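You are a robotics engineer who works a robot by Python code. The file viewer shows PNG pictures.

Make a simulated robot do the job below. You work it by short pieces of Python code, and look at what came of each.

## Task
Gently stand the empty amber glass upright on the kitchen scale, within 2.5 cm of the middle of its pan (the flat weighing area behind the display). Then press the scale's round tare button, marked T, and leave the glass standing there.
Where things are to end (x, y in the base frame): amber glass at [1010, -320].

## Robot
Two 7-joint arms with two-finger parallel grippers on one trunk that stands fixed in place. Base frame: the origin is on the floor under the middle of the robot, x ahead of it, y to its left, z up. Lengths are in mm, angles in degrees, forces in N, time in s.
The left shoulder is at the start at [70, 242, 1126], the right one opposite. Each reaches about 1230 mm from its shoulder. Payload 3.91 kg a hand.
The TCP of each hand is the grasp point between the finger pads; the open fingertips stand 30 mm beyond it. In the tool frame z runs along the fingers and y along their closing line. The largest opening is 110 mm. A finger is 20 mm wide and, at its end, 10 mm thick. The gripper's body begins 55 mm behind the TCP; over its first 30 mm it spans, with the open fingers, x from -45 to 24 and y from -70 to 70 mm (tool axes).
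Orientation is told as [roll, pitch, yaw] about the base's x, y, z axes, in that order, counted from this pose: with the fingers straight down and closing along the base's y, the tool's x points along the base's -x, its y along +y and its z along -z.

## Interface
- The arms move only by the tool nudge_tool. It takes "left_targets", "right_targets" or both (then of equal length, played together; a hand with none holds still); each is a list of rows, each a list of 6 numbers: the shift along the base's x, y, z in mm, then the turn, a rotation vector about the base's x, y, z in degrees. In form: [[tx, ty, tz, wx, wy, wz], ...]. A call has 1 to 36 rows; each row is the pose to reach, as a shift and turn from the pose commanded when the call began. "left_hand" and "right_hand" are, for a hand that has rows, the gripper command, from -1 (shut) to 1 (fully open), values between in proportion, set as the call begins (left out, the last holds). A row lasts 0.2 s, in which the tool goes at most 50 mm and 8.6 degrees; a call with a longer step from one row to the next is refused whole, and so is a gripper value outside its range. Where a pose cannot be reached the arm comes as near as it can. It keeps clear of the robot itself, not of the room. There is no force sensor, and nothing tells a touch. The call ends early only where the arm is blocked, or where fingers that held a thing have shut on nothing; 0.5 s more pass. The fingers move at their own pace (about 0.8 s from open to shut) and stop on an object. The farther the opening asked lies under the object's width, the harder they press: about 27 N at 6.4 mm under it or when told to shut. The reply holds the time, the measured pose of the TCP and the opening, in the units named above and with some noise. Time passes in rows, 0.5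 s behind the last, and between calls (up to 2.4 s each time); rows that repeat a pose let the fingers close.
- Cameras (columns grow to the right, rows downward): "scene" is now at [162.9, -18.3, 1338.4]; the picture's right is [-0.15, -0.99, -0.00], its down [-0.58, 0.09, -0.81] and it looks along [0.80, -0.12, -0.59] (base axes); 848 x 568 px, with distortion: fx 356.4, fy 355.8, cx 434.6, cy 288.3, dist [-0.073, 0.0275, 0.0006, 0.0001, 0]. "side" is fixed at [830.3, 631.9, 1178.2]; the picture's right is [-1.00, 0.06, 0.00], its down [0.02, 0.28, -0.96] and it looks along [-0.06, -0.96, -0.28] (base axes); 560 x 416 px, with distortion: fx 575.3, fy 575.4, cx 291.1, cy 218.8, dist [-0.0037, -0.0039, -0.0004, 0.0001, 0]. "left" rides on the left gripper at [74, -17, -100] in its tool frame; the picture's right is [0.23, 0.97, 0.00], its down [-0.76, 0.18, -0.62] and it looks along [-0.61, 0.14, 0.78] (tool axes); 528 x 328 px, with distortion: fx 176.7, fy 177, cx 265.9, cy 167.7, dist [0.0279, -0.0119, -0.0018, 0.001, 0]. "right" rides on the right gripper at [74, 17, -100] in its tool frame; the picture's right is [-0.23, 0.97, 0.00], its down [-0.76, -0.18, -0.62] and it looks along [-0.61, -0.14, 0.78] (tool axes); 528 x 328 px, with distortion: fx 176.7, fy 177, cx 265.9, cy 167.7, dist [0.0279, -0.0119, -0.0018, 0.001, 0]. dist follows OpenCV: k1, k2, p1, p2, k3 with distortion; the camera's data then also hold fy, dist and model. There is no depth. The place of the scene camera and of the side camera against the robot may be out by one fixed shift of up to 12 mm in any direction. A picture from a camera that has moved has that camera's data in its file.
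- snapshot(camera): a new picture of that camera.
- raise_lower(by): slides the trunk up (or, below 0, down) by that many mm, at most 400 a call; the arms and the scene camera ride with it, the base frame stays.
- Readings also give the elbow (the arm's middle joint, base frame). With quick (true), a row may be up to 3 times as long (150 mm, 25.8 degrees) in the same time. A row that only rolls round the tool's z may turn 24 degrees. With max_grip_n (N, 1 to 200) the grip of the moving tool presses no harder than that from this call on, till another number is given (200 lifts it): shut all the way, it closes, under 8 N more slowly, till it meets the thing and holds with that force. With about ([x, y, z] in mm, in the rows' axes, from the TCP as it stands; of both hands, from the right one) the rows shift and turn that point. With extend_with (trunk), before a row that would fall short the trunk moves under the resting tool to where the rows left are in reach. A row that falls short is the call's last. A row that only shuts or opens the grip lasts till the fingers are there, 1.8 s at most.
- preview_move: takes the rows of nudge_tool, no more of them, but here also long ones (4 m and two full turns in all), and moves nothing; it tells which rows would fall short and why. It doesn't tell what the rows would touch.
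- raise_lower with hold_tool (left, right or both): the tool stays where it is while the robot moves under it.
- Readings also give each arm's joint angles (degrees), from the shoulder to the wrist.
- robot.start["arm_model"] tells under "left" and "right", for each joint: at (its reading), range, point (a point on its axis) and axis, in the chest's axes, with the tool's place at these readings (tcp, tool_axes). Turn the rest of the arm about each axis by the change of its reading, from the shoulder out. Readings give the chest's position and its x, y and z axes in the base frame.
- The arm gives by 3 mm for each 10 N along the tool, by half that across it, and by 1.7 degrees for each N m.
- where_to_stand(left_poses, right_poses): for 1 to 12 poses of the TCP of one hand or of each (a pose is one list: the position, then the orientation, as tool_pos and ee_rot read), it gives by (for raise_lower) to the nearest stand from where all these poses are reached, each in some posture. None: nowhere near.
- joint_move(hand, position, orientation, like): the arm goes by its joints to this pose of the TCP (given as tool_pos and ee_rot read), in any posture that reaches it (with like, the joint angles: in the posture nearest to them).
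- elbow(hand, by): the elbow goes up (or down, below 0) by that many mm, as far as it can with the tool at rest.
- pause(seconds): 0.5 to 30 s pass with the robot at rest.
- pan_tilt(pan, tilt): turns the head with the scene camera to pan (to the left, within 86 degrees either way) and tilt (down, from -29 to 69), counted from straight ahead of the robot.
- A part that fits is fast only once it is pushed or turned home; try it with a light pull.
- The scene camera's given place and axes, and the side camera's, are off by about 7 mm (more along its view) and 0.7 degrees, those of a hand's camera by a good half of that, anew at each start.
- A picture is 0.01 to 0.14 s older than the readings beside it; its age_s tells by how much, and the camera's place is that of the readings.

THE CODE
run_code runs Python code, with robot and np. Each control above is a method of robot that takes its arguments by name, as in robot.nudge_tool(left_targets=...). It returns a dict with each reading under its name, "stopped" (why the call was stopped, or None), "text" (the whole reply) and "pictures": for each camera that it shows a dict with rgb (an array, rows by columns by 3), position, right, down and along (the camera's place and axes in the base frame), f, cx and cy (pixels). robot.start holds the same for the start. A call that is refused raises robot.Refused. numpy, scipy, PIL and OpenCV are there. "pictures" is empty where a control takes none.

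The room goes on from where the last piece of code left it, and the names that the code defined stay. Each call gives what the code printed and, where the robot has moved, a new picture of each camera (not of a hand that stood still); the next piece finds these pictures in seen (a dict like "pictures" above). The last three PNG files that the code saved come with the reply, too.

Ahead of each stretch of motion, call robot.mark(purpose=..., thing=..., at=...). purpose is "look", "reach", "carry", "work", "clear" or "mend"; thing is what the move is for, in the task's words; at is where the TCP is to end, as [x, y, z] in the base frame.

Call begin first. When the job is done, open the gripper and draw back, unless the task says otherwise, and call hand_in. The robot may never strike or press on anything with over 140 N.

Request:
begin()

```text
The code runs in /workdir/runs/start0.
t: 0.0
left_tool_pos: [626.3, 138.3, 1068.7]
left_ee_rot: [0.1, 0.1, 0.0]
left_finger_gap: 109.7
left_joint angles: [91.7, 45.8, -75.4, 121.7, 99.1, -102.7, 77.0]
left_elbow: [470.5, 605.4, 1146.7]
right_tool_pos: [582.0, -461.6, 1025.0]
right_ee_rot: [0.1, 0.1, 0.0]
right_finger_gap: 109.9
right_joint angles: [-15.1, 116.3, 12.5, 123.7, 109.2, -72.6, 37.2]
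right_elbow: [167.3, -724.9, 1355.2]
trunk travel left (down, up): [-571.0, 369.0]
chest position: [9.2, -2.9, 1125.2]
chest axes: [[1.0, 0.0, -0.0076], [0.0, 1.0, 0.0017], [0.0076, -0.0017, 1.0]]
head pan, tilt: [-8.9, 35.8]
at 0 s; pictures: scene, right, left, side
```

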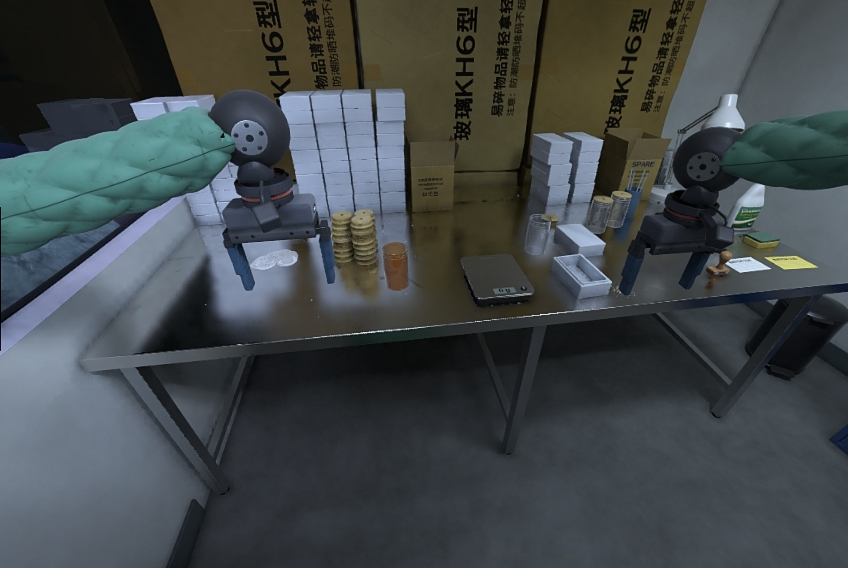

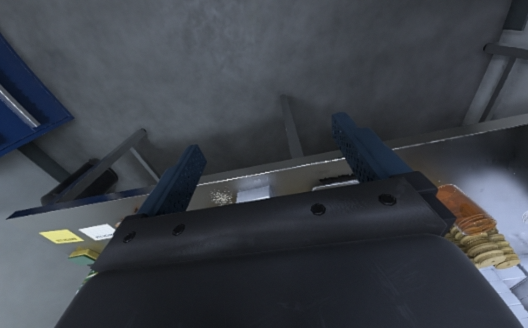

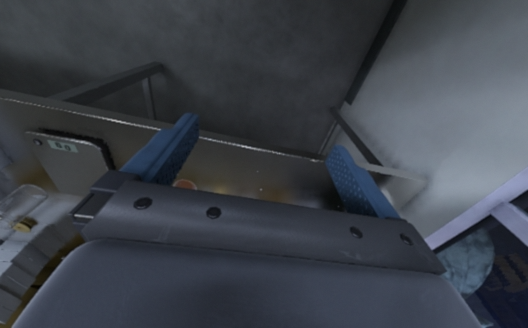

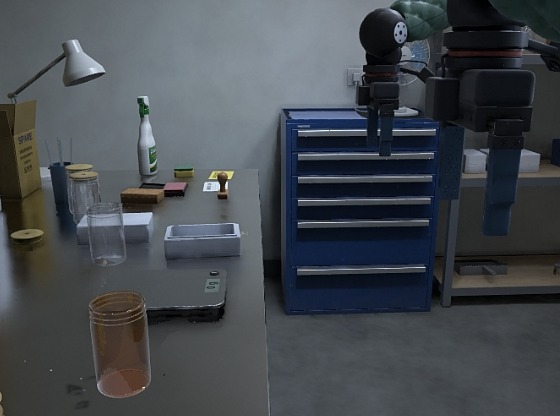

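```python
import cv2
from PIL import Image
S=robot.start
print(S.keys())
for k,p in S['pictures'].items():
    print(k,{a:b for a,b in p.items() if a!='rgb'})
print(S['arm_model'])
def crop(p,box,s,name):
    im=Image.fromarray(np.asarray(p['rgb']).astype(np.uint8)).crop(box)
    im=im.resize((im.width*s,im.height*s),Image.BICUBIC); im.save(name)
P=S['pictures']
crop(P['scene'],(360,220,560,320),6,'a.png')
crop(P['side'],(70,240,270,410),6,'b.png')
crop(P['left'],(0,100,220,220),5,'c.png')
```

```text
dict_keys(['stopped', 'text', 't', 'left_tool_pos', 'left_ee_rot', 'left_finger_gap', 'left_joint angles', 'left_elbow', 'right_tool_pos', 'right_ee_rot', 'right_finger_gap', 'right_joint angles', 'right_elbow', 'trunk travel left (down, up)', 'chest position', 'chest axes', 'head pan, tilt', 'pictures', 'arm_model'])
scene {'position': array([ 162.9,  -18.3, 1338.4]), 'right': array([-1.544e-01, -9.880e-01, -5.000e-04]), 'down': array([-0.5845,  0.0917, -0.8062]), 'along': array([ 0.7966, -0.1242, -0.5916]), 'f': 356.4, 'cx': 434.6, 'cy': 288.3, 'fy': 355.8, 'dist': array([-0.073 ,  0.0275,  0.0006,  0.0001,  0.    ]), 'model': 'radial', 'age_s': 0.022}
right {'position': array([ 509.9, -445. , 1124.5]), 'right': array([0.2256, 0.9742, 0.0012]), 'down': array([ 0.7636, -0.1775,  0.6208]), 'along': array([ 0.605 , -0.1391, -0.7839]), 'f': 176.7, 'cx': 265.9, 'cy': 167.7, 'fy': 177.0, 'dist': array([ 0.0279, -0.0119, -0.0018,  0.001 ,  0.    ]), 'model': 'radial', 'age_s': 0.029}
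left {'position': array([ 552.5,  122.2, 1167.8]), 'right': array([-0.2253,  0.9743,  0.0016]), 'down': array([0.7623, 0.1752, 0.623 ]), 'along': array([ 0.6068,  0.1416, -0.7821]), 'f': 176.7, 'cx': 265.9, 'cy': 167.7, 'fy': 177.0, 'dist': array([ 0.0279, -0.0119, -0.0018,  0.001 ,  0.    ]), 'model': 'radial', 'age_s': 0.035}
side {'position': array([ 830.3,  631.9, 1178.2]), 'right': array([-0.9983,  0.0591,  0.    ]), 'down': array([ 0.0166,  0.2799, -0.9599]), 'along': array([-0.0568, -0.9582, -0.2804]), 'f': 575.3, 'cx': 291.1, 'cy': 218.8, 'fy': 575.4, 'dist': array([-0.0037, -0.0039, -0.0004,  0.0001,  0.    ]), 'model': 'radial', 'age_s': 0.079}
{'left': {'at': [91.72, 45.83, -75.41, 121.68, 99.12, -102.66, 76.99], 'range': [[-66.0, 170.0], [-23.0, 147.0], [-147.0, 147.0], [2.0, 144.0], [-164.0, 164.0], [-115.0, 115.0], [-172.0, 172.0]], 'point': [[61.4, 157.7, 0.9], [61.4, 244.4, 0.8], [174.4, 360.7, 4.9], [463.4, 607.2, 24.7], [533.3, 465.0, 66.8], [606.8, 142.4, 142.9], [607.6, 142.3, 87.9]], 'axis': [[0.0, -1.0, 0.0017], [-0.0377, 0.0017, 0.9993], [-0.6964, -0.7173, -0.0251], [0.217, -0.1771, -0.96], [-0.2165, 0.9502, -0.2243], [-0.9742, -0.2252, -0.0135], [-0.0143, 0.0021, 0.9999]], 'slides': [False, False, False, False, False, False, False], 'tcp': [609.5, 142.0, -47.1], 'tool_axes': [[-0.9999, 0.0, -0.0143], [0.0001, 1.0, -0.0021], [0.0143, -0.0021, -0.9999]]}, 'right': {'at': [-15.1, 116.34, 12.51, 123.73, 109.24, -72.63, 37.18], 'range': [[-66.0, 170.0], [-23.0, 147.0], [-147.0, 147.0], [2.0, 144.0], [-164.0, 164.0], [-115.0, 115.0], [-172.0, 172.0]], 'point': [[61.4, -154.0, 1.5], [61.4, -240.6, 1.6], [79.6, -385.9, 71.5], [159.0, -721.3, 232.3], [305.0, -654.8, 198.3], [564.4, -458.9, 100.3], [565.1, -459.0, 45.3]], 'axis': [[0.0, -1.0, 0.0017], [-0.9674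, 0.0004, 0.2532], [0.1123, -0.8955, 0.4307], [0.012, 0.4347, 0.9005], [0.764, 0.5771, -0.2888], [0.6052, -0.796, 0.0102], [0.0143, -0.002, -0.9999]], 'slides': [False, False, False, False, False, False, False], 'tcp': [567.1, -459.3, -89.7], 'tool_axes': [[-0.9999, -0.0011, -0.0143], [-0.0011, 1.0, -0.002], [0.0143, -0.002, -0.9999]]}}
at 0 s; pictures: a.png, b.png, c.png
```

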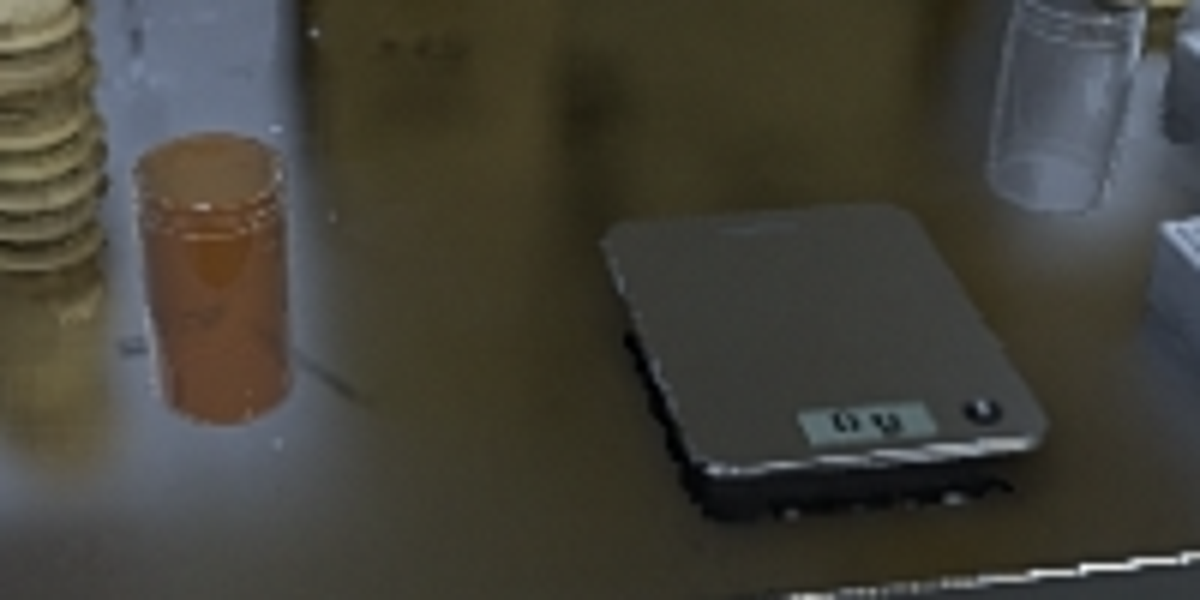

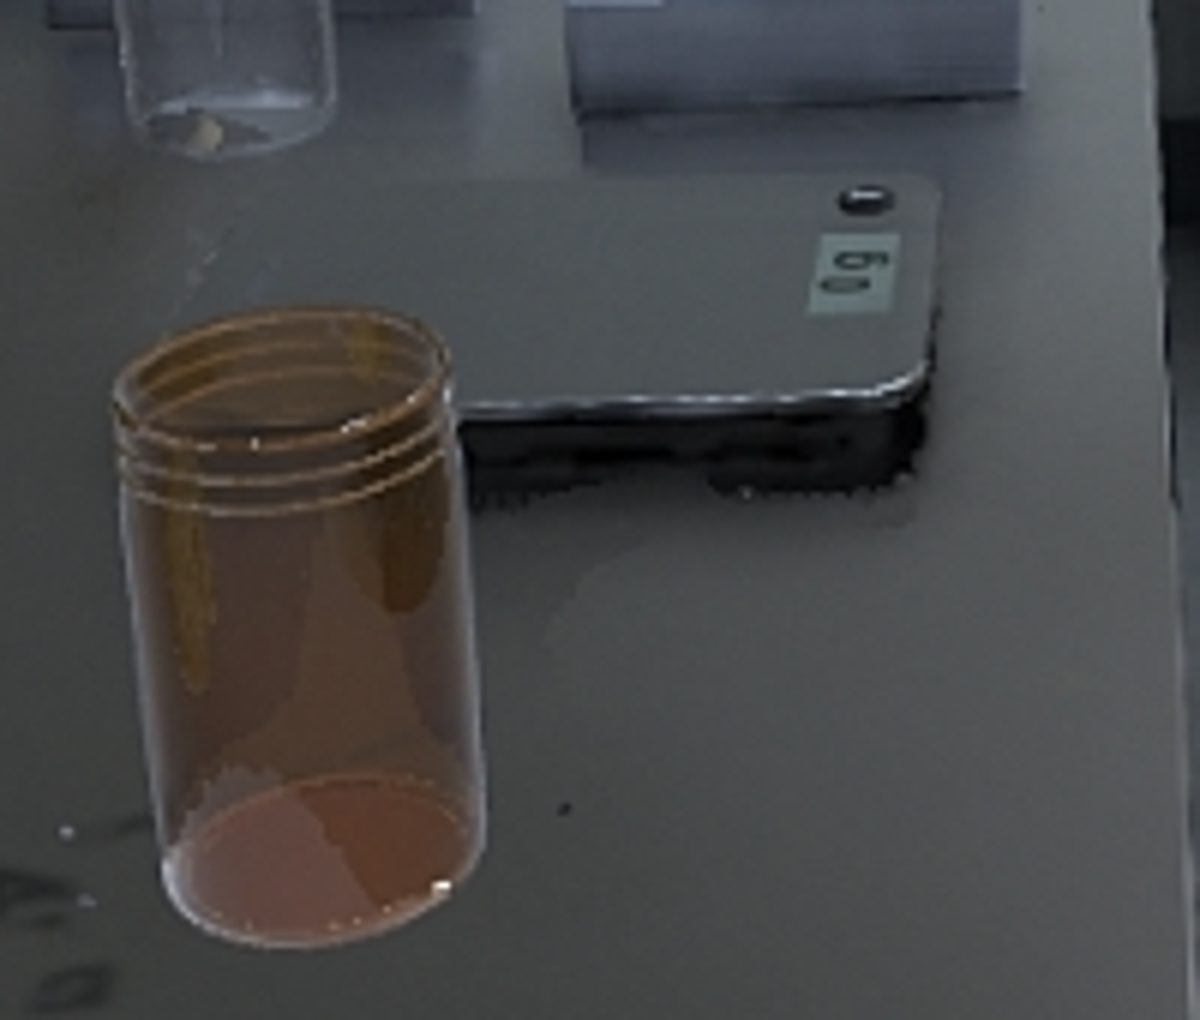

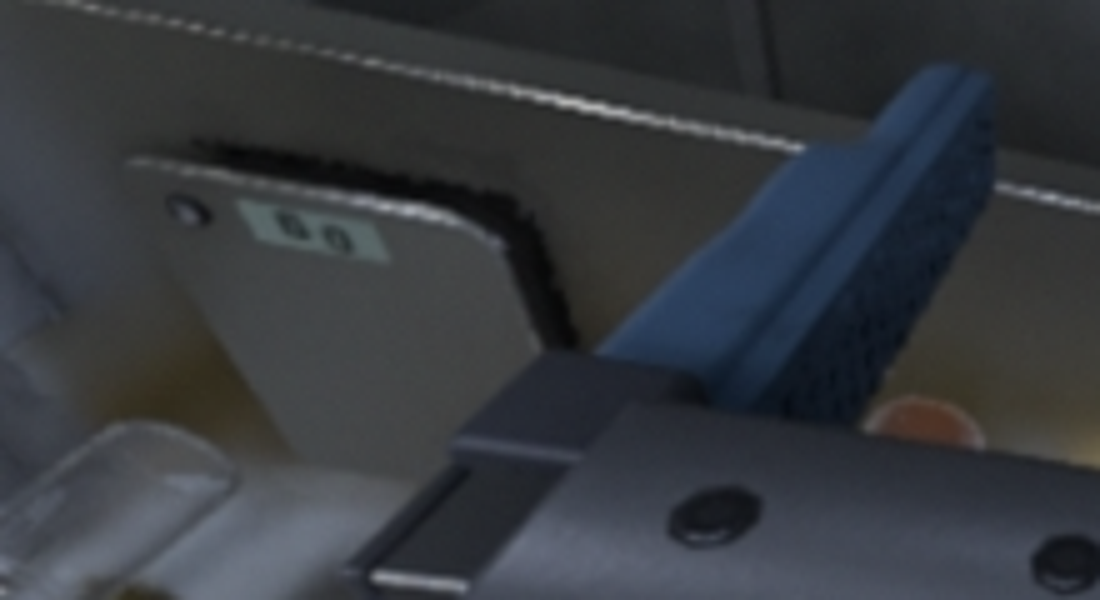

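```python
def Kd(p): return np.array([[p['f'],0,p['cx']],[0,p.get('fy',p['f']),p['cy']],[0,0,1.]]), np.array(p['dist'],float)
def Rm(p):
    R=np.array([p['right'],p['down'],p['along']],float)
    u,s,vt=np.linalg.svd(R); return u@vt
def ray(p,uv):
    K,d=Kd(p)
    n=cv2.undistortPointsIter(np.array([[uv]],float),K,d,None,None,(3,100,1e-9))[0,0]
    v=Rm(p).T@np.array([n[0],n[1],1]); return np.array(p['position'],float),v/np.linalg.norm(v)
def proj(p,X):
    K,d=Kd(p); X=np.atleast_2d(X).astype(float)
    Xc=(X-p['position'])@Rm(p).T
    return cv2.projectPoints(Xc,np.zeros(3),np.zeros(3),K,d)[0][:,0]
def tri(obs):
    A=np.zeros((3,3));b=np.zeros(3);rs=[ray(p,uv) for p,uv in obs]
    for o,v in rs:
        M=np.eye(3)-np.outer(v,v);A+=M;b+=M@o
    X=np.linalg.solve(A,b)
    return X.round(1),[round(float(np.linalg.norm(np.cross(X-o,v))),1) for o,v in rs]
def onz(p,uv,z):
    o,v=ray(p,uv); return (o+v*(z-o[2])/v[2]).round(1)
a=lambda x,y:(360+x/6-.5,220+y/6-.5)
b=lambda x,y:(70+x/6-.5,240+y/6-.5)
c=lambda x,y:(0+x/5-.5,100+y/5-.5)
sc,sd,lf,rt=P['scene'],P['side'],P['left'],P['right']
print('rim',tri([(sc,a(210,170)),(sd,b(283,378))]))
print('foot',tri([(sc,a(226,385)),(sd,b(324,858))]))
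print('button',tri([(sc,a(982,409)),(sd,b(866,198))]),tri([(sc,a(982,409)),(sd,b(866,198)),(lf,c(187,211))]))
for s1,s2,s3 in [((797,412),(808,313),(388,263)),((925,402),(820,234),(262,248)),((940,434),(900,234),(236,199)),((811,446),(893,313),(372,221))]:
    print('disp',tri([(sc,a(*s1)),(sd,b(*s2))]),tri([(sc,a(*s1)),(sd,b(*s2)),(lf,c(*s3))]))
```

```text
rim (array([1006.4,  -42.4,  868.1]), [7.5, 7.5])
foot (array([1006.4,  -43.4,  751.6]), [9.2, 9.2])
button (array([ 910.8, -384.1,  769. ]), [10.0, 10.0]) (array([ 909.8, -386.4,  770.4]), [11.6, 8.9, 4.8])
disp (array([ 922. , -299.2,  767.8]), [9.3, 9.3]) (array([ 921.8, -301.2,  769. ]), [10.9, 7.9, 4.0])
disp (array([ 923.4, -361.4,  766.4]), [10.0, 10.0]) (array([ 924.2, -362.5,  768.3]), [12.3, 7.8, 4.6])
disp (array([ 898.7, -360.1,  766.3]), [10.1, 10.1]) (array([ 898.1, -362. ,  767.7]), [11.6, 8.9, 4.2])
disp (array([ 897.2, -298.7,  767.2]), [9.5, 9.5]) (array([ 896.8, -300.4,  768.1]), [10.7, 8.6, 3.4])
at 0 s; pictures: none, as the robot has not moved
```

```python
from scipy.spatial.transform import Rotation as Rot
from PIL import ImageDraw
R0=np.diag([-1.,1,-1])
def Rtool(e): return Rot.from_euler('xyz',e,degrees=True).as_matrix()@R0
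def tips(r,h):
    T=np.array(r[h+'_tool_pos']);R=Rtool(r[h+'_ee_rot']);g=r[h+'_finger_gap']/2
    return np.array([T+R@np.array([x,s*(g+t),30]) for s in(1,-1) for x,t in((10,0),(10,10),(-10,10),(-10,0))])
def cropm(p,box,s,name,pts=None,gam=0.7,r=2):
    arr=(255*(np.asarray(p['rgb'])/255.)**gam).astype(np.uint8)
    im=Image.fromarray(arr).crop(box)
    im=im.resize((im.width*s,im.height*s),Image.BICUBIC)
    if pts is not None:
        d=ImageDraw.Draw(im)
        for u,v in proj(p,pts):
            x=(u+.5-box[0])*s;y=(v+.5-box[1])*s
            d.ellipse([x-r,y-r,x+r,y+r],fill='red')
    if name: im.save(name)
    return im
pts=np.vstack([tips(S,'left'),tips(S,'right')])
cropm(sc,(210,200,360,300),8,'a.png',pts)
cropm(sc,(600,200,750,310),8,'b.png',pts)
cropm(sd,(350,80,540,250),6,'c.png',pts)
```

```text
at 0 s; pictures: a.png, b.png, c.png
```

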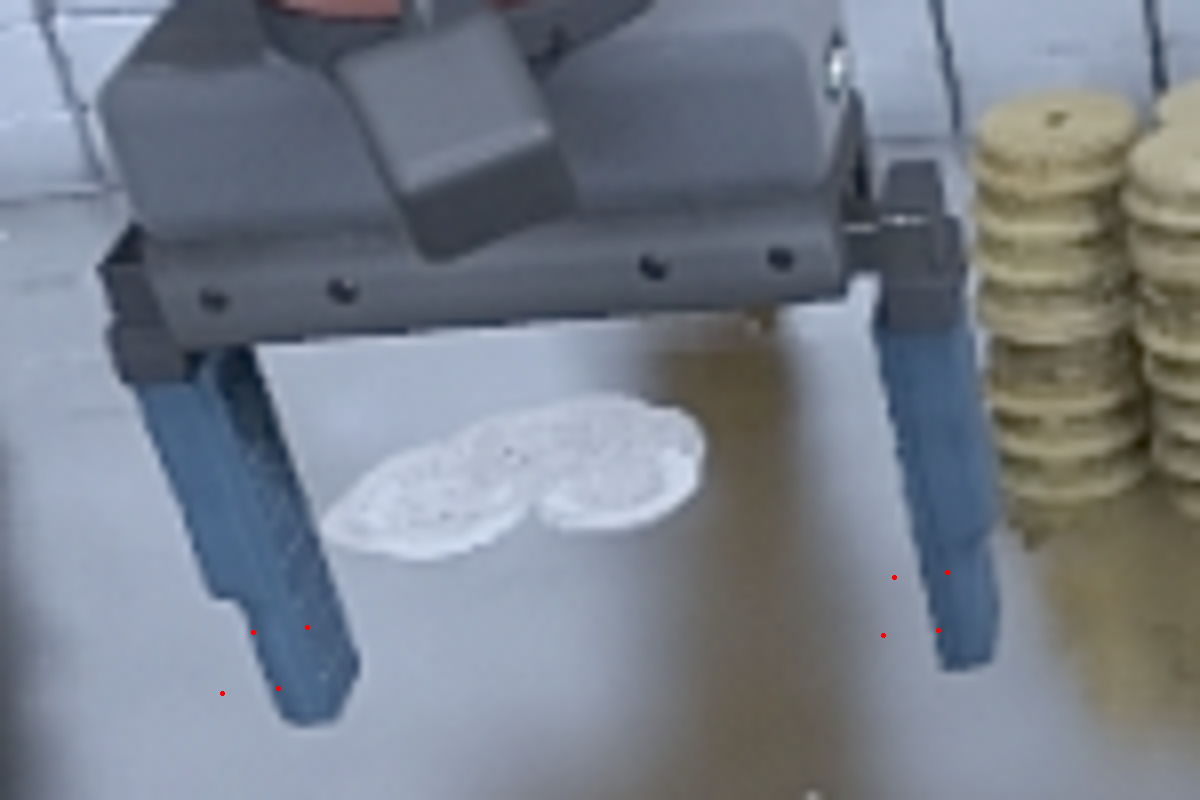

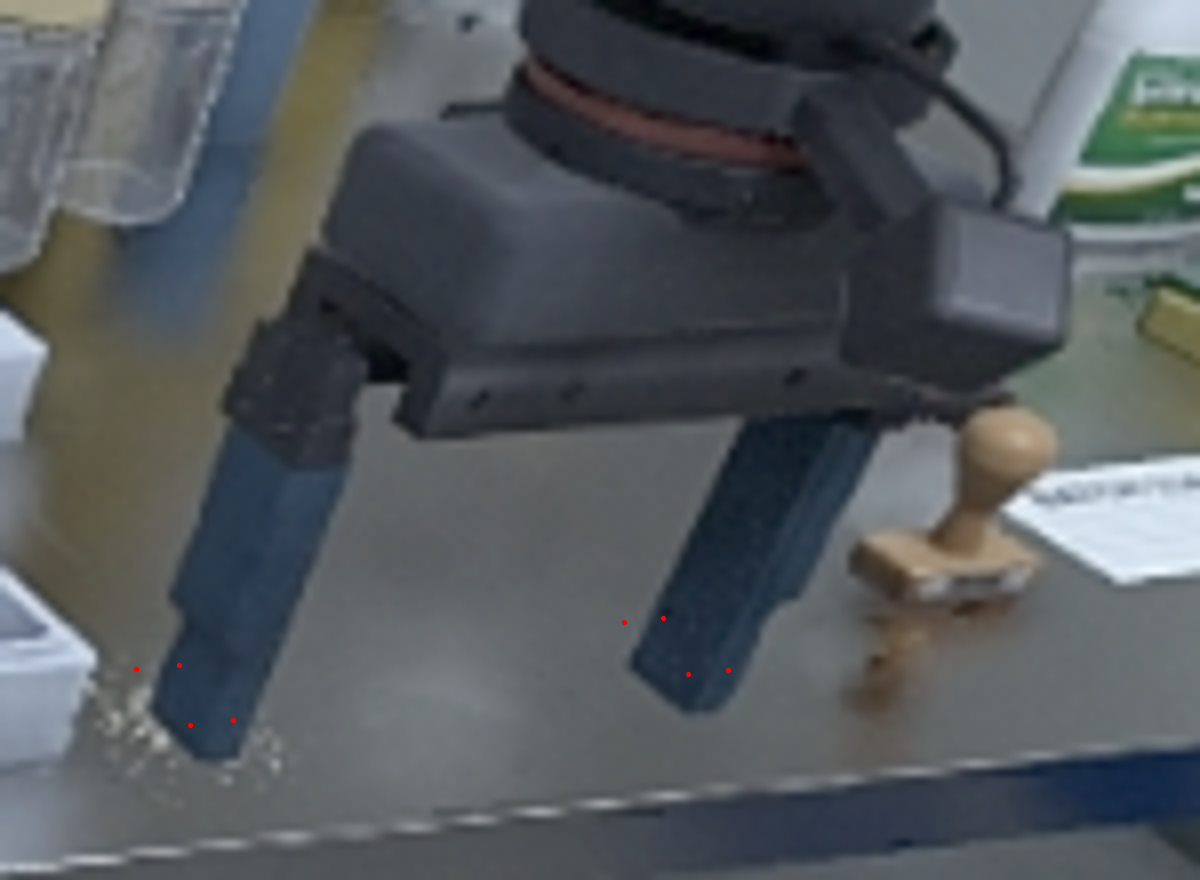

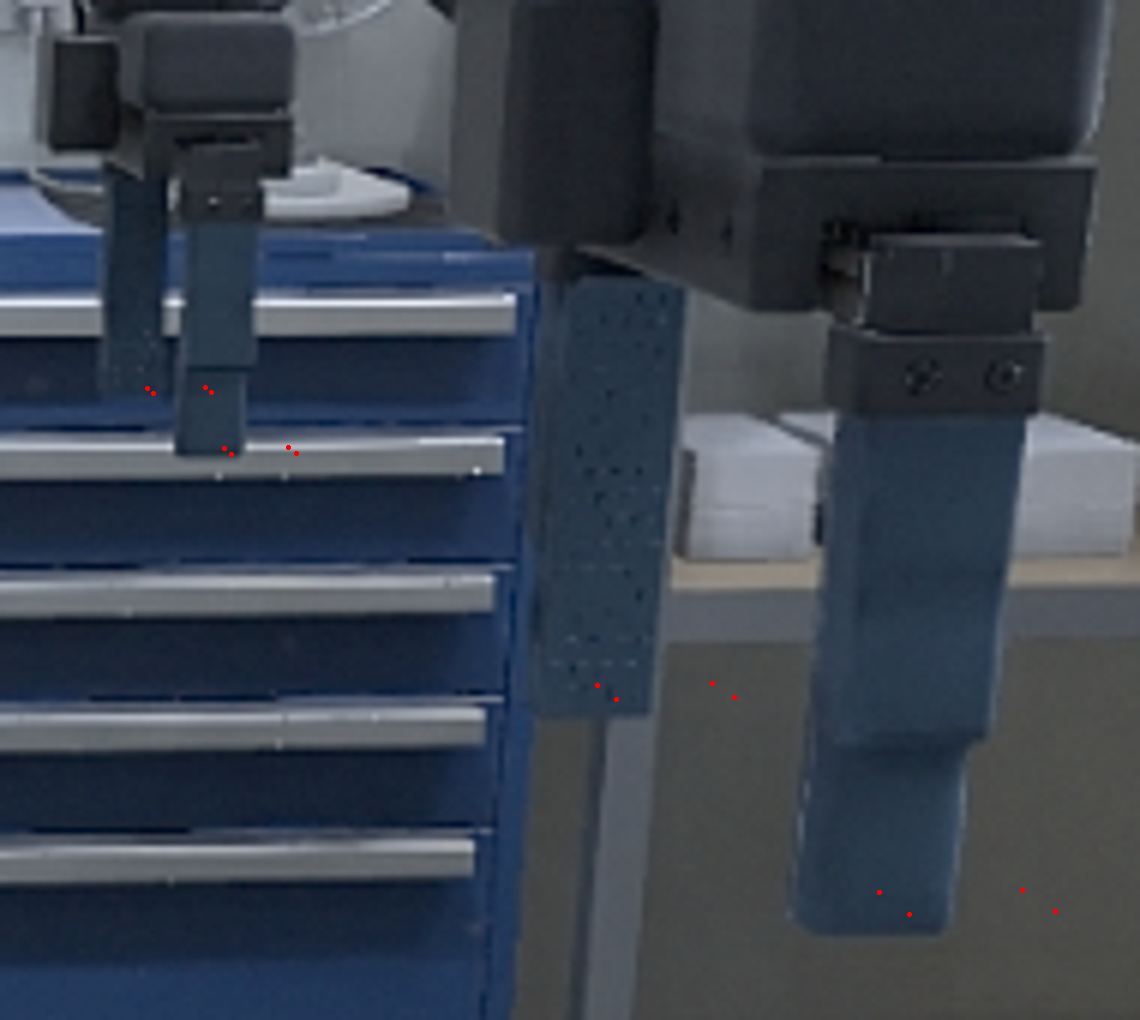

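```python
cropm(rt,(130,95,430,225),5,'a.png',tips(S,'right'))
cropm(lf,(110,95,410,225),5,'b.png',tips(S,'left'))
cropm(sc,(510,190,710,320),7,'c.png')
```

```text
at 0 s; pictures: a.png, b.png, c.png
```

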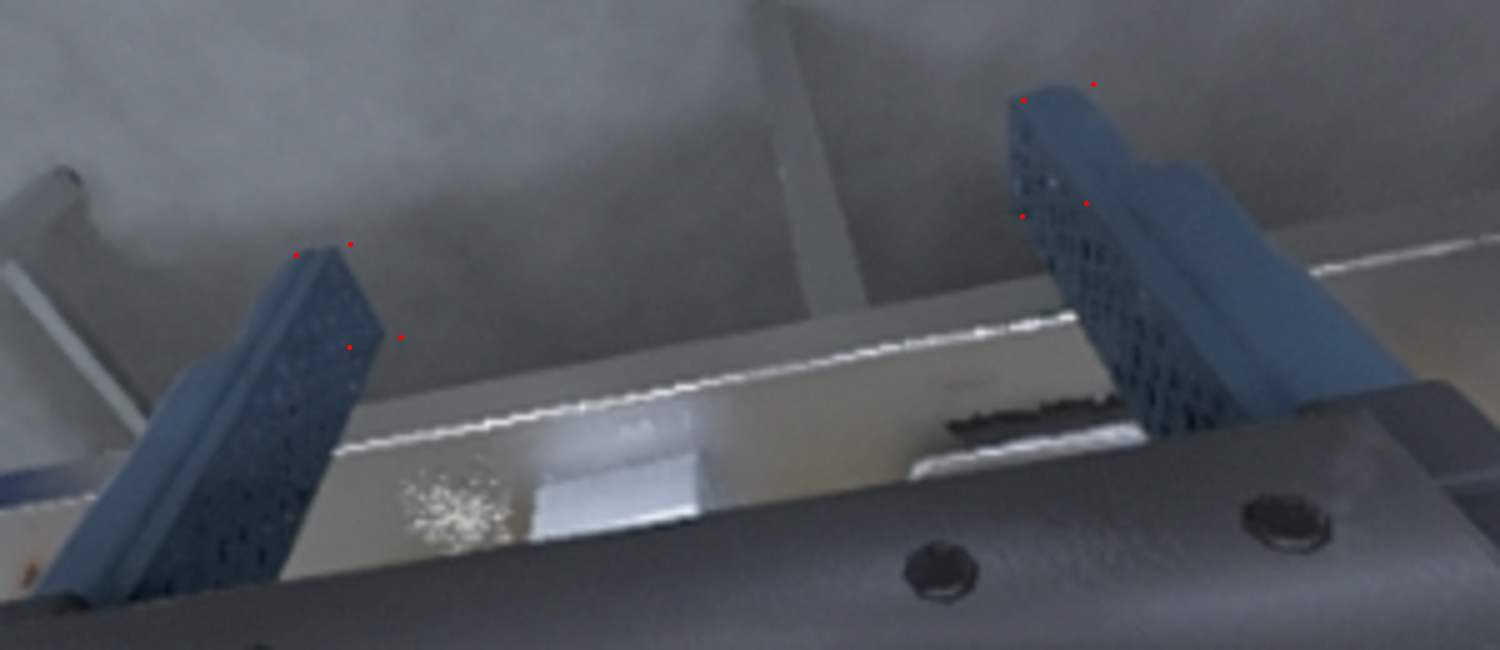

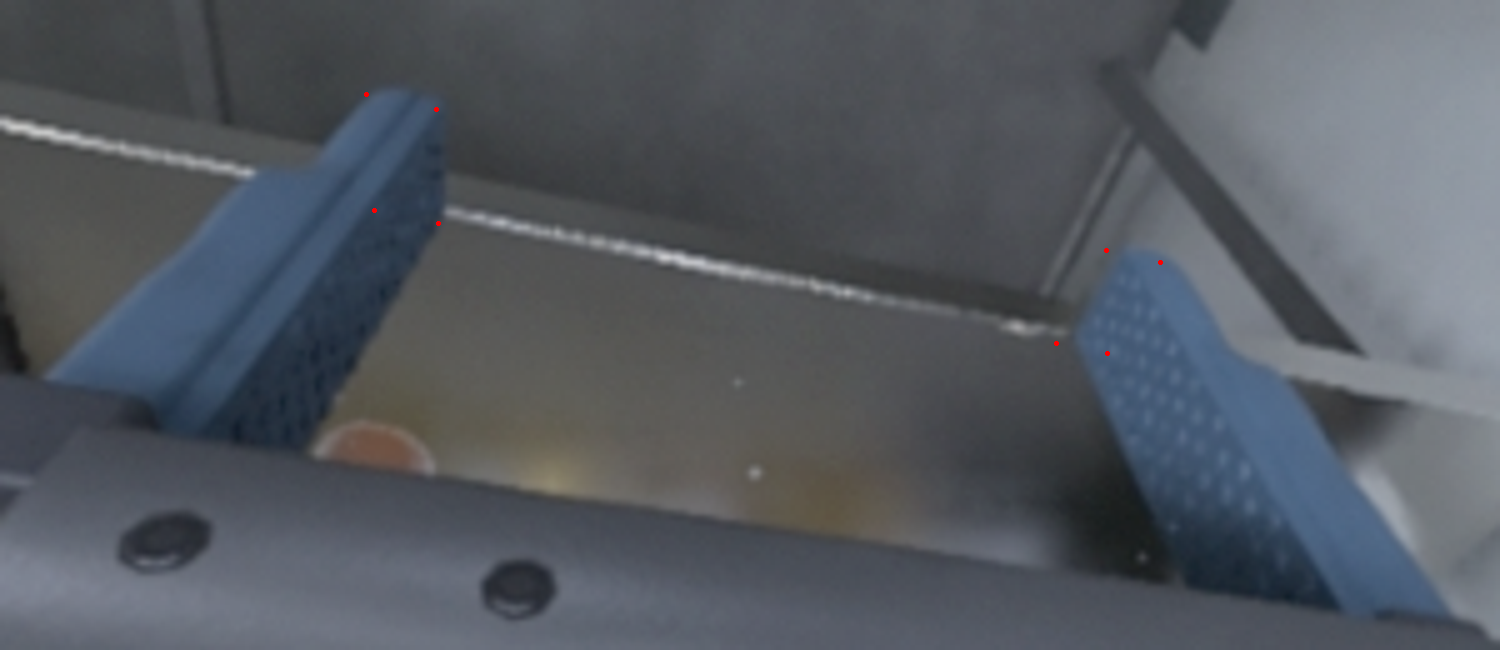

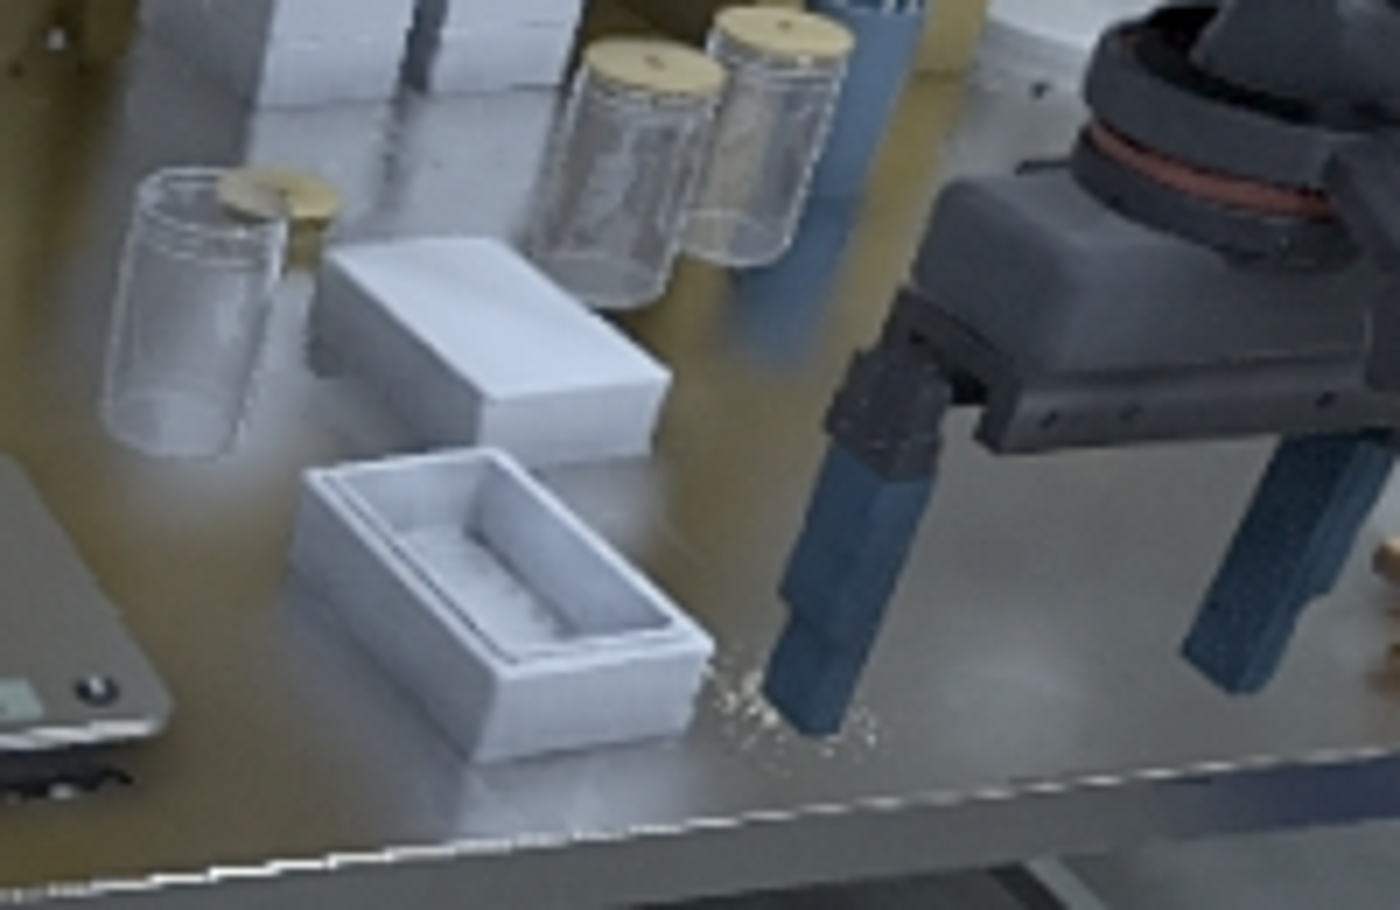

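```python
cropm(sd,(0,150,270,280),6,'a.png')
cropm(sc,(690,220,830,290),9,'b.png')
cropm(rt,(20,205,130,270),9,'c.png')
```

```text
at 0 s; pictures: a.png, b.png, c.png
```

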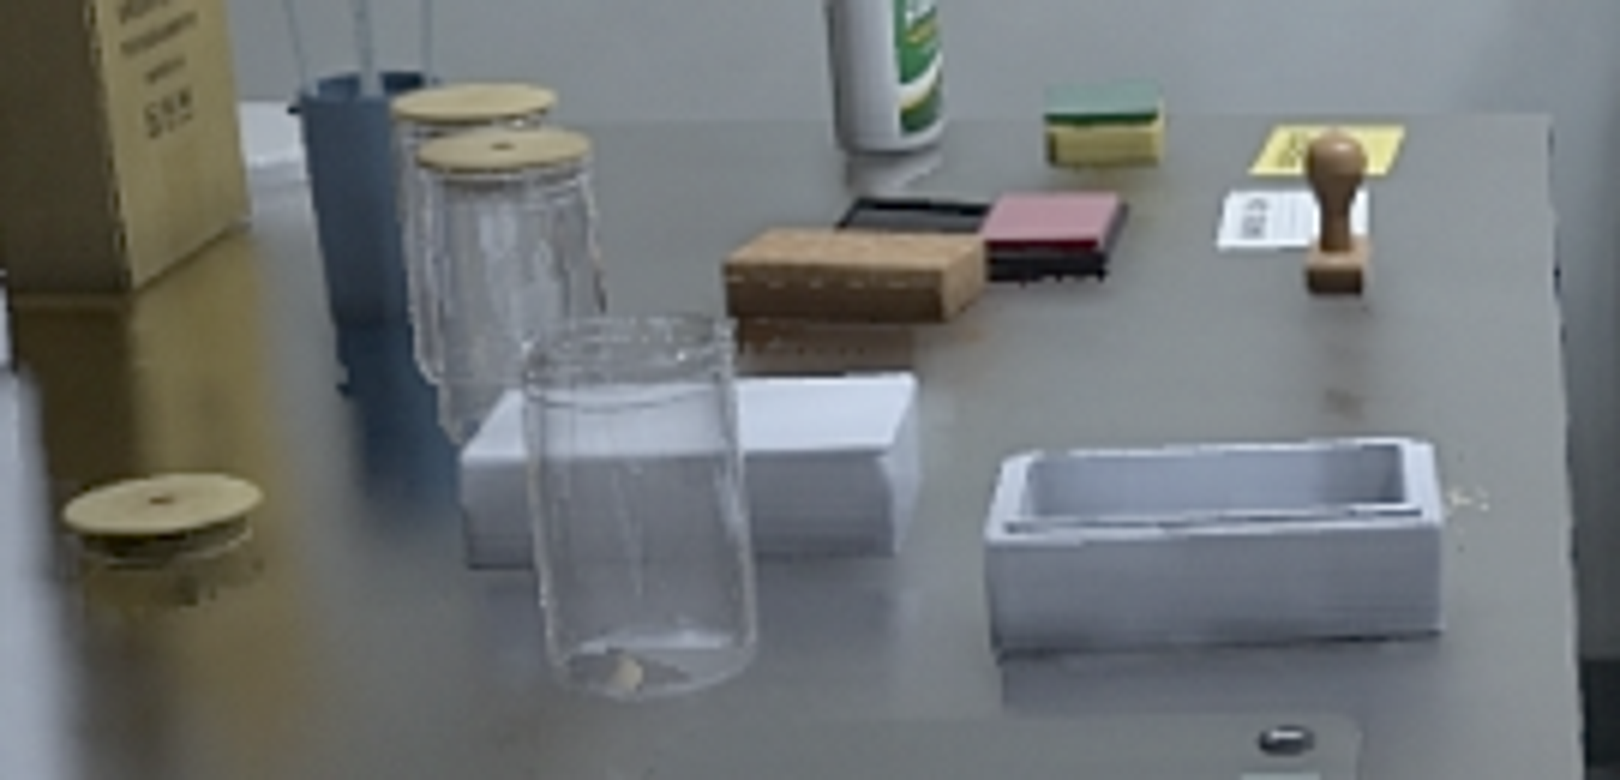

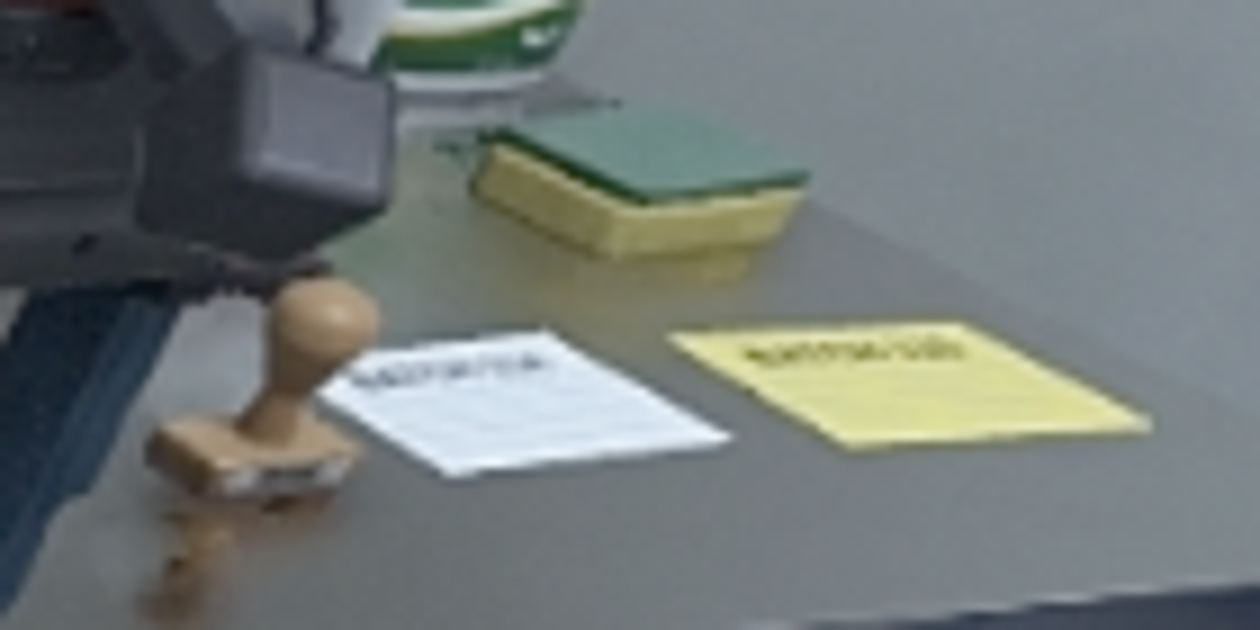

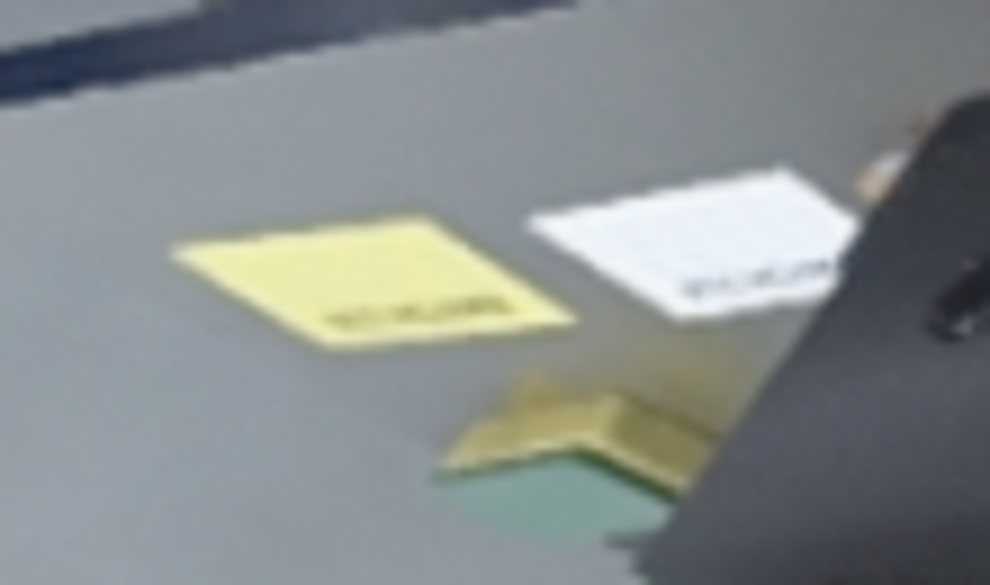

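```python
from scipy.optimize import least_squares
def mk(x0,y0,s): return lambda x,y:(x0+x/s-.5,y0+y/s-.5)
CAMS=['scene','side','left','right']
def corr(p,c):
    R=Rm(p); q=dict(p); q['position']=np.array(p['position'])+R.T@c[:3]
    R2=Rot.from_rotvec(np.radians(c[3:])).as_matrix()@R
    q['right'],q['down'],q['along']=R2; return q
known=[] # cam,pic,X,uv,sigma
def tp(r,h,s,x,t):
    return np.array(r[h+'_tool_pos'])+Rtool(r[h+'_ee_rot'])@np.array([x,s*(r[h+'_finger_gap']/2+t),30])
m=mk(210,200,8)
for s,x,t,uv in[(1,10,10,(283,726)),(1,10,0,(338,721)),(1,-10,0,(362,664)),(-1,10,0,(942,672)),(-1,10,10,(996,667))]: known.append(('scene',sc,tp(S,'left',s,x,t),m(*uv),.6))
m=mk(600,200,8)
for s,x,t,uv in[(1,-10,10,(148,711)),(1,10,10,(198,764)),(1,10,0,(239,759)),(-1,-10,0,(628,665)),(-1,10,0,(688,716)),(-1,10,10,(725,711))]: known.append(('scene',sc,tp(S,'right',s,x,t),m(*uv),.6))
m=mk(350,80,6)
for h,s,x,t,uv in[('left',1,-10,10,(805,938)),('left',1,10,10,(951,935)),('left',-1,-10,0,(532,718)),('left',-1,10,0,(650,716)),('right',1,-10,10,(180,457)),('right',1,10,10,(244,456)),('right',-1,-10,0,(102,402)),('right',-1,10,0,(161,401))]: known.append(('side',sd,tp(S,h,s,x,t),m(*uv),.7))
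m=mk(130,95,5)
for s,x,t,uv in[(-1,10,0,(335,245)),(-1,-10,0,(386,335)),(1,10,0,(1008,97)),(1,-10,0,(1010,212))]: known.append(('right',rt,tp(S,'right',s,x,t),m(*uv),1.))
m=mk(110,95,5)
for s,x,t,uv in[(-1,10,0,(445,100)),(-1,-10,0,(446,217)),(1,10,0,(1124,248)),(1,-10,0,(1075,338))]: known.append(('left',lf,tp(S,'left',s,x,t),m(*uv),1.))
free={}
free['rim']=[('scene',sc,a(210,170)),('side',sd,b(283,378))]
free['foot']=[('scene',sc,a(226,385)),('side',sd,b(324,858))]
free['button']=[('scene',sc,a(982,409)),('side',sd,b(866,198)),('left',lf,c(187,211))]
for i,(s1,s2,s3) in enumerate([((797,412),(808,313),(388,263)),((925,402),(820,234),(262,248)),((940,434),(900,234),(236,199)),((811,446),(893,313),(372,221))]):
    free['d%d'%i]=[('scene',sc,a(*s1)),('side',sd,b(*s2)),('left',lf,c(*s3))]
m1=mk(510,190,7);m2=mk(0,150,6);m3=mk(690,220,9);m4=mk(20,205,9);m5=mk(130,95,5)
free['lid1']=[('scene',sc,m1(281,190)),('side',sd,m2(162,499))]
free['lid2']=[('scene',sc,m1(655,62)),('side',sd,m2(504,146))]
free['bx1']=[('scene',sc,m1(500,678)),('side',sd,m2(1443,526))]
free['bx2']=[('scene',sc,m1(304,472)),('side',sd,m2(986,541))]
free['bx3']=[('scene',sc,m1(478,765)),('side',sd,m2(1442,632)),('right',rt,m5(698,455))]
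free['bx4']=[('scene',sc,m1(484,400)),('side',sd,m2(889,447))]
free['bx5']=[('scene',sc,m1(672,375)),('side',sd,m2(916,373))]
free['knob']=[('scene',sc,m3(324,322)),('side',sd,m2(1336,158))]
free['y1']=[('scene',sc,m3(665,335)),('side',sd,m2(1251,175)),('right',rt,m4(580,322))]
free['y2']=[('scene',sc,m3(963,322)),('side',sd,m2(1275,126)),('right',rt,m4(322,352))]
free['y3']=[('scene',sc,m3(1160,429)),('side',sd,m2(1406,126)),('right',rt,m4(168,252))]
free['y4']=[('scene',sc,m3(845,449)),('side',sd,m2(1388,175)),('right',rt,m4(425,215))]
free['w2']=[('scene',sc,m3(547,331)),('side',sd,m2(1228,191)),('right',rt,m4(676,323))]
free['w3']=[('scene',sc,m3(737,437)),('side',sd,m2(1368,190)),('right',rt,m4(523,221))]
def ba(groups=(('y1','y2','y3','y4','w2','w3','bx3'),('d0','d1','d2','d3')),verbose=True):
    names=list(free)
    x0=np.concatenate([np.zeros(24)]+[tri([(o[1],o[2]) for o in free[n]])[0] for n in names])
    def res(x):
        C={k:x[6*i:6*i+6] for i,k in enumerate(CAMS)}; X=dict(zip(names,x[24:].reshape(-1,3)));r=[];cache={}
        def cp(k,p):
            if id(p) not in cache: cache[id(p)]=corr(p,C[k])
            return cache[id(p)]
        for k,p,Y,uv,s in known: r+=list((proj(cp(k,p),Y)[0]-uv)/s)
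        for n in names:
            for k,p,uv in free[n]: r+=list((proj(cp(k,p),X[n])[0]-uv)/.5)
        for g in groups:
            z=np.array([X[n][2] for n in g]); r+=list((z-z.mean())/.7)
        for k in CAMS:
            sp,sr=(8,.6) if k in('scene','side') else (3,.35)
            r+=list(C[k][:3]/sp)+list(C[k][3:]/sr)
        return np.array(r)
    o=least_squares(res,x0,loss='soft_l1',f_scale=2)
    sd_=np.sqrt(np.diag(np.linalg.inv(o.jac.T@o.jac)))
    C={k:o.x[6*i:6*i+6] for i,k in enumerate(CAMS)};X=dict(zip(names,o.x[24:].reshape(-1,3)))
    if verbose:
        print('rms',np.sqrt((o.fun**2).mean()),abs(o.fun).max())
        for k in C: print(k,C[k].round(2))
        for i,n in enumerate(names): print(n,X[n].round(1),sd_[24+3*i:27+3*i].round(1))
    return C,X
C,X=ba()
```

```text
rms 0.46562751997040736 2.0166513906145838
scene [-9.67  0.27 -8.47 -0.77 -0.23  0.17]
side [ 7.14 -5.31 -7.54  0.26 -0.44  0.07]
left [-3.05  0.68  2.5  -0.06 -0.3  -0.1 ]
right [ 3.27  0.13  0.36  0.06  0.38 -0.15]
rim [996.5 -33.8 880. ] [2.5 1.6 2. ]
foot [997.2 -34.9 765.1] [2.6 1.8 2.5]
button [ 899.8 -372.7  782.1] [1.9 1.9 2. ]
d0 [ 911.8 -289.2  780.4] [1.9 1.6 1.8]
d1 [ 913.3 -348.1  780.3] [2.  1.8 1.8]
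d2 [ 888.1 -348.   780. ] [1.8 1.6 1.8]
d3 [ 887.  -287.8  780.2] [1.8 1.5 1.8]
lid1 [1341.8 -646.5  779.8] [3.7 4.5 3.6]
lid2 [1241.7 -784.4  886.4] [3.1 4.4 3.1]
bx1 [ 853.5 -514.2  804.1] [1.7 2.2 1.8]
bx2 [1010.2 -504.6  804.6] [2.2 2.7 2.3]
bx3 [ 854.3 -515.7  763.2] [1.6 1.8 1.9]
bx4 [1061.9 -616.2  804.6] [2.4 3.2 2.6]
bx5 [1067.9 -714.   806.2] [2.4 3.7 2.6]
knob [  914.4 -1023.7   825. ] [2.1 5.  2.3]
y1 [  975.8 -1270.1   763.1] [2.4 6.6 2.1]
y2 [  970.6 -1402.2   763.1] [2.5 7.9 2.1]
y3 [  893.  -1393.6   763.1] [2.3 7.7 2.1]
y4 [  898.  -1264.1   762.9] [2.2 6.4 2. ]
w2 [  985.4 -1228.2   763.2] [2.4 6.3 2.1]
w3 [  908.8 -1228.7   763.1] [2.2 6.1 2. ]
at 0 s; pictures: none, as the robot has not moved
```

```python
scc,sdc=corr(sc,C['scene']),corr(sd,C['side'])
for uv in[(595,224),(900,200),(1058,440),(698,475)]: print(onz(scc,a(*uv),780))
def circ(c,r,n=36): return np.array([[c[0]+r*np.cos(t),c[1]+r*np.sin(t),c[2]] for t in np.linspace(0,2*np.pi,n,endpoint=False)])
pts=np.vstack([circ([997,-34,880],34),circ([997,-34,763],34),[[1010,-320,780]]])
cropm(scc,(360,220,560,320),6,'a.png',pts)
cropm(sdc,(70,240,270,410),6,'b.png',pts)
print(onz(scc,(366,264),763),onz(scc,(345,262),763))
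T=np.array(S['right_tool_pos'])
for pitch in (0,-15):
    rows=[list(np.array(p)-T)+[0,pitch,0] for p in([950,-34,960],[997,-34,930],[997,-34,850],[997,-34,900],[1010,-315,900],[1010,-315,867],[1010,-315,950],[900,-373,900],[900,-373,810])]
    print(robot.preview_move(right_targets=rows)['text'])
```

```text
[1092.6 -233.4  780. ]
[1093.6 -399.2  780. ]
[ 875.3 -399.4  780. ]
[ 874.5 -232.5  780. ]
[1121.1   53.6  763. ] [1143.4  119.   763. ]
right hand would fall short: row 1, 2, 3, 4, 5, 6, 7, 8, 9 (row 1: joint 1, 2 at its end (1 is at the shoulder); short by 167.0 mm and 0.0 degrees; another posture of the arm reaches the last pose; with extend_with the robot looks for a place from which the rows are in reach)
right hand would fall short: row 1, 2, 3, 4, 5, 6, 7 (row 1: joint 1, 2 at its end (1 is at the shoulder); short by 144.0 mm and 3.0 degrees; another posture of the arm reaches the last pose; with extend_with the robot looks for a place from which the rows are in reach)
at 0 s; pictures: scene, side, a.png, b.png
```

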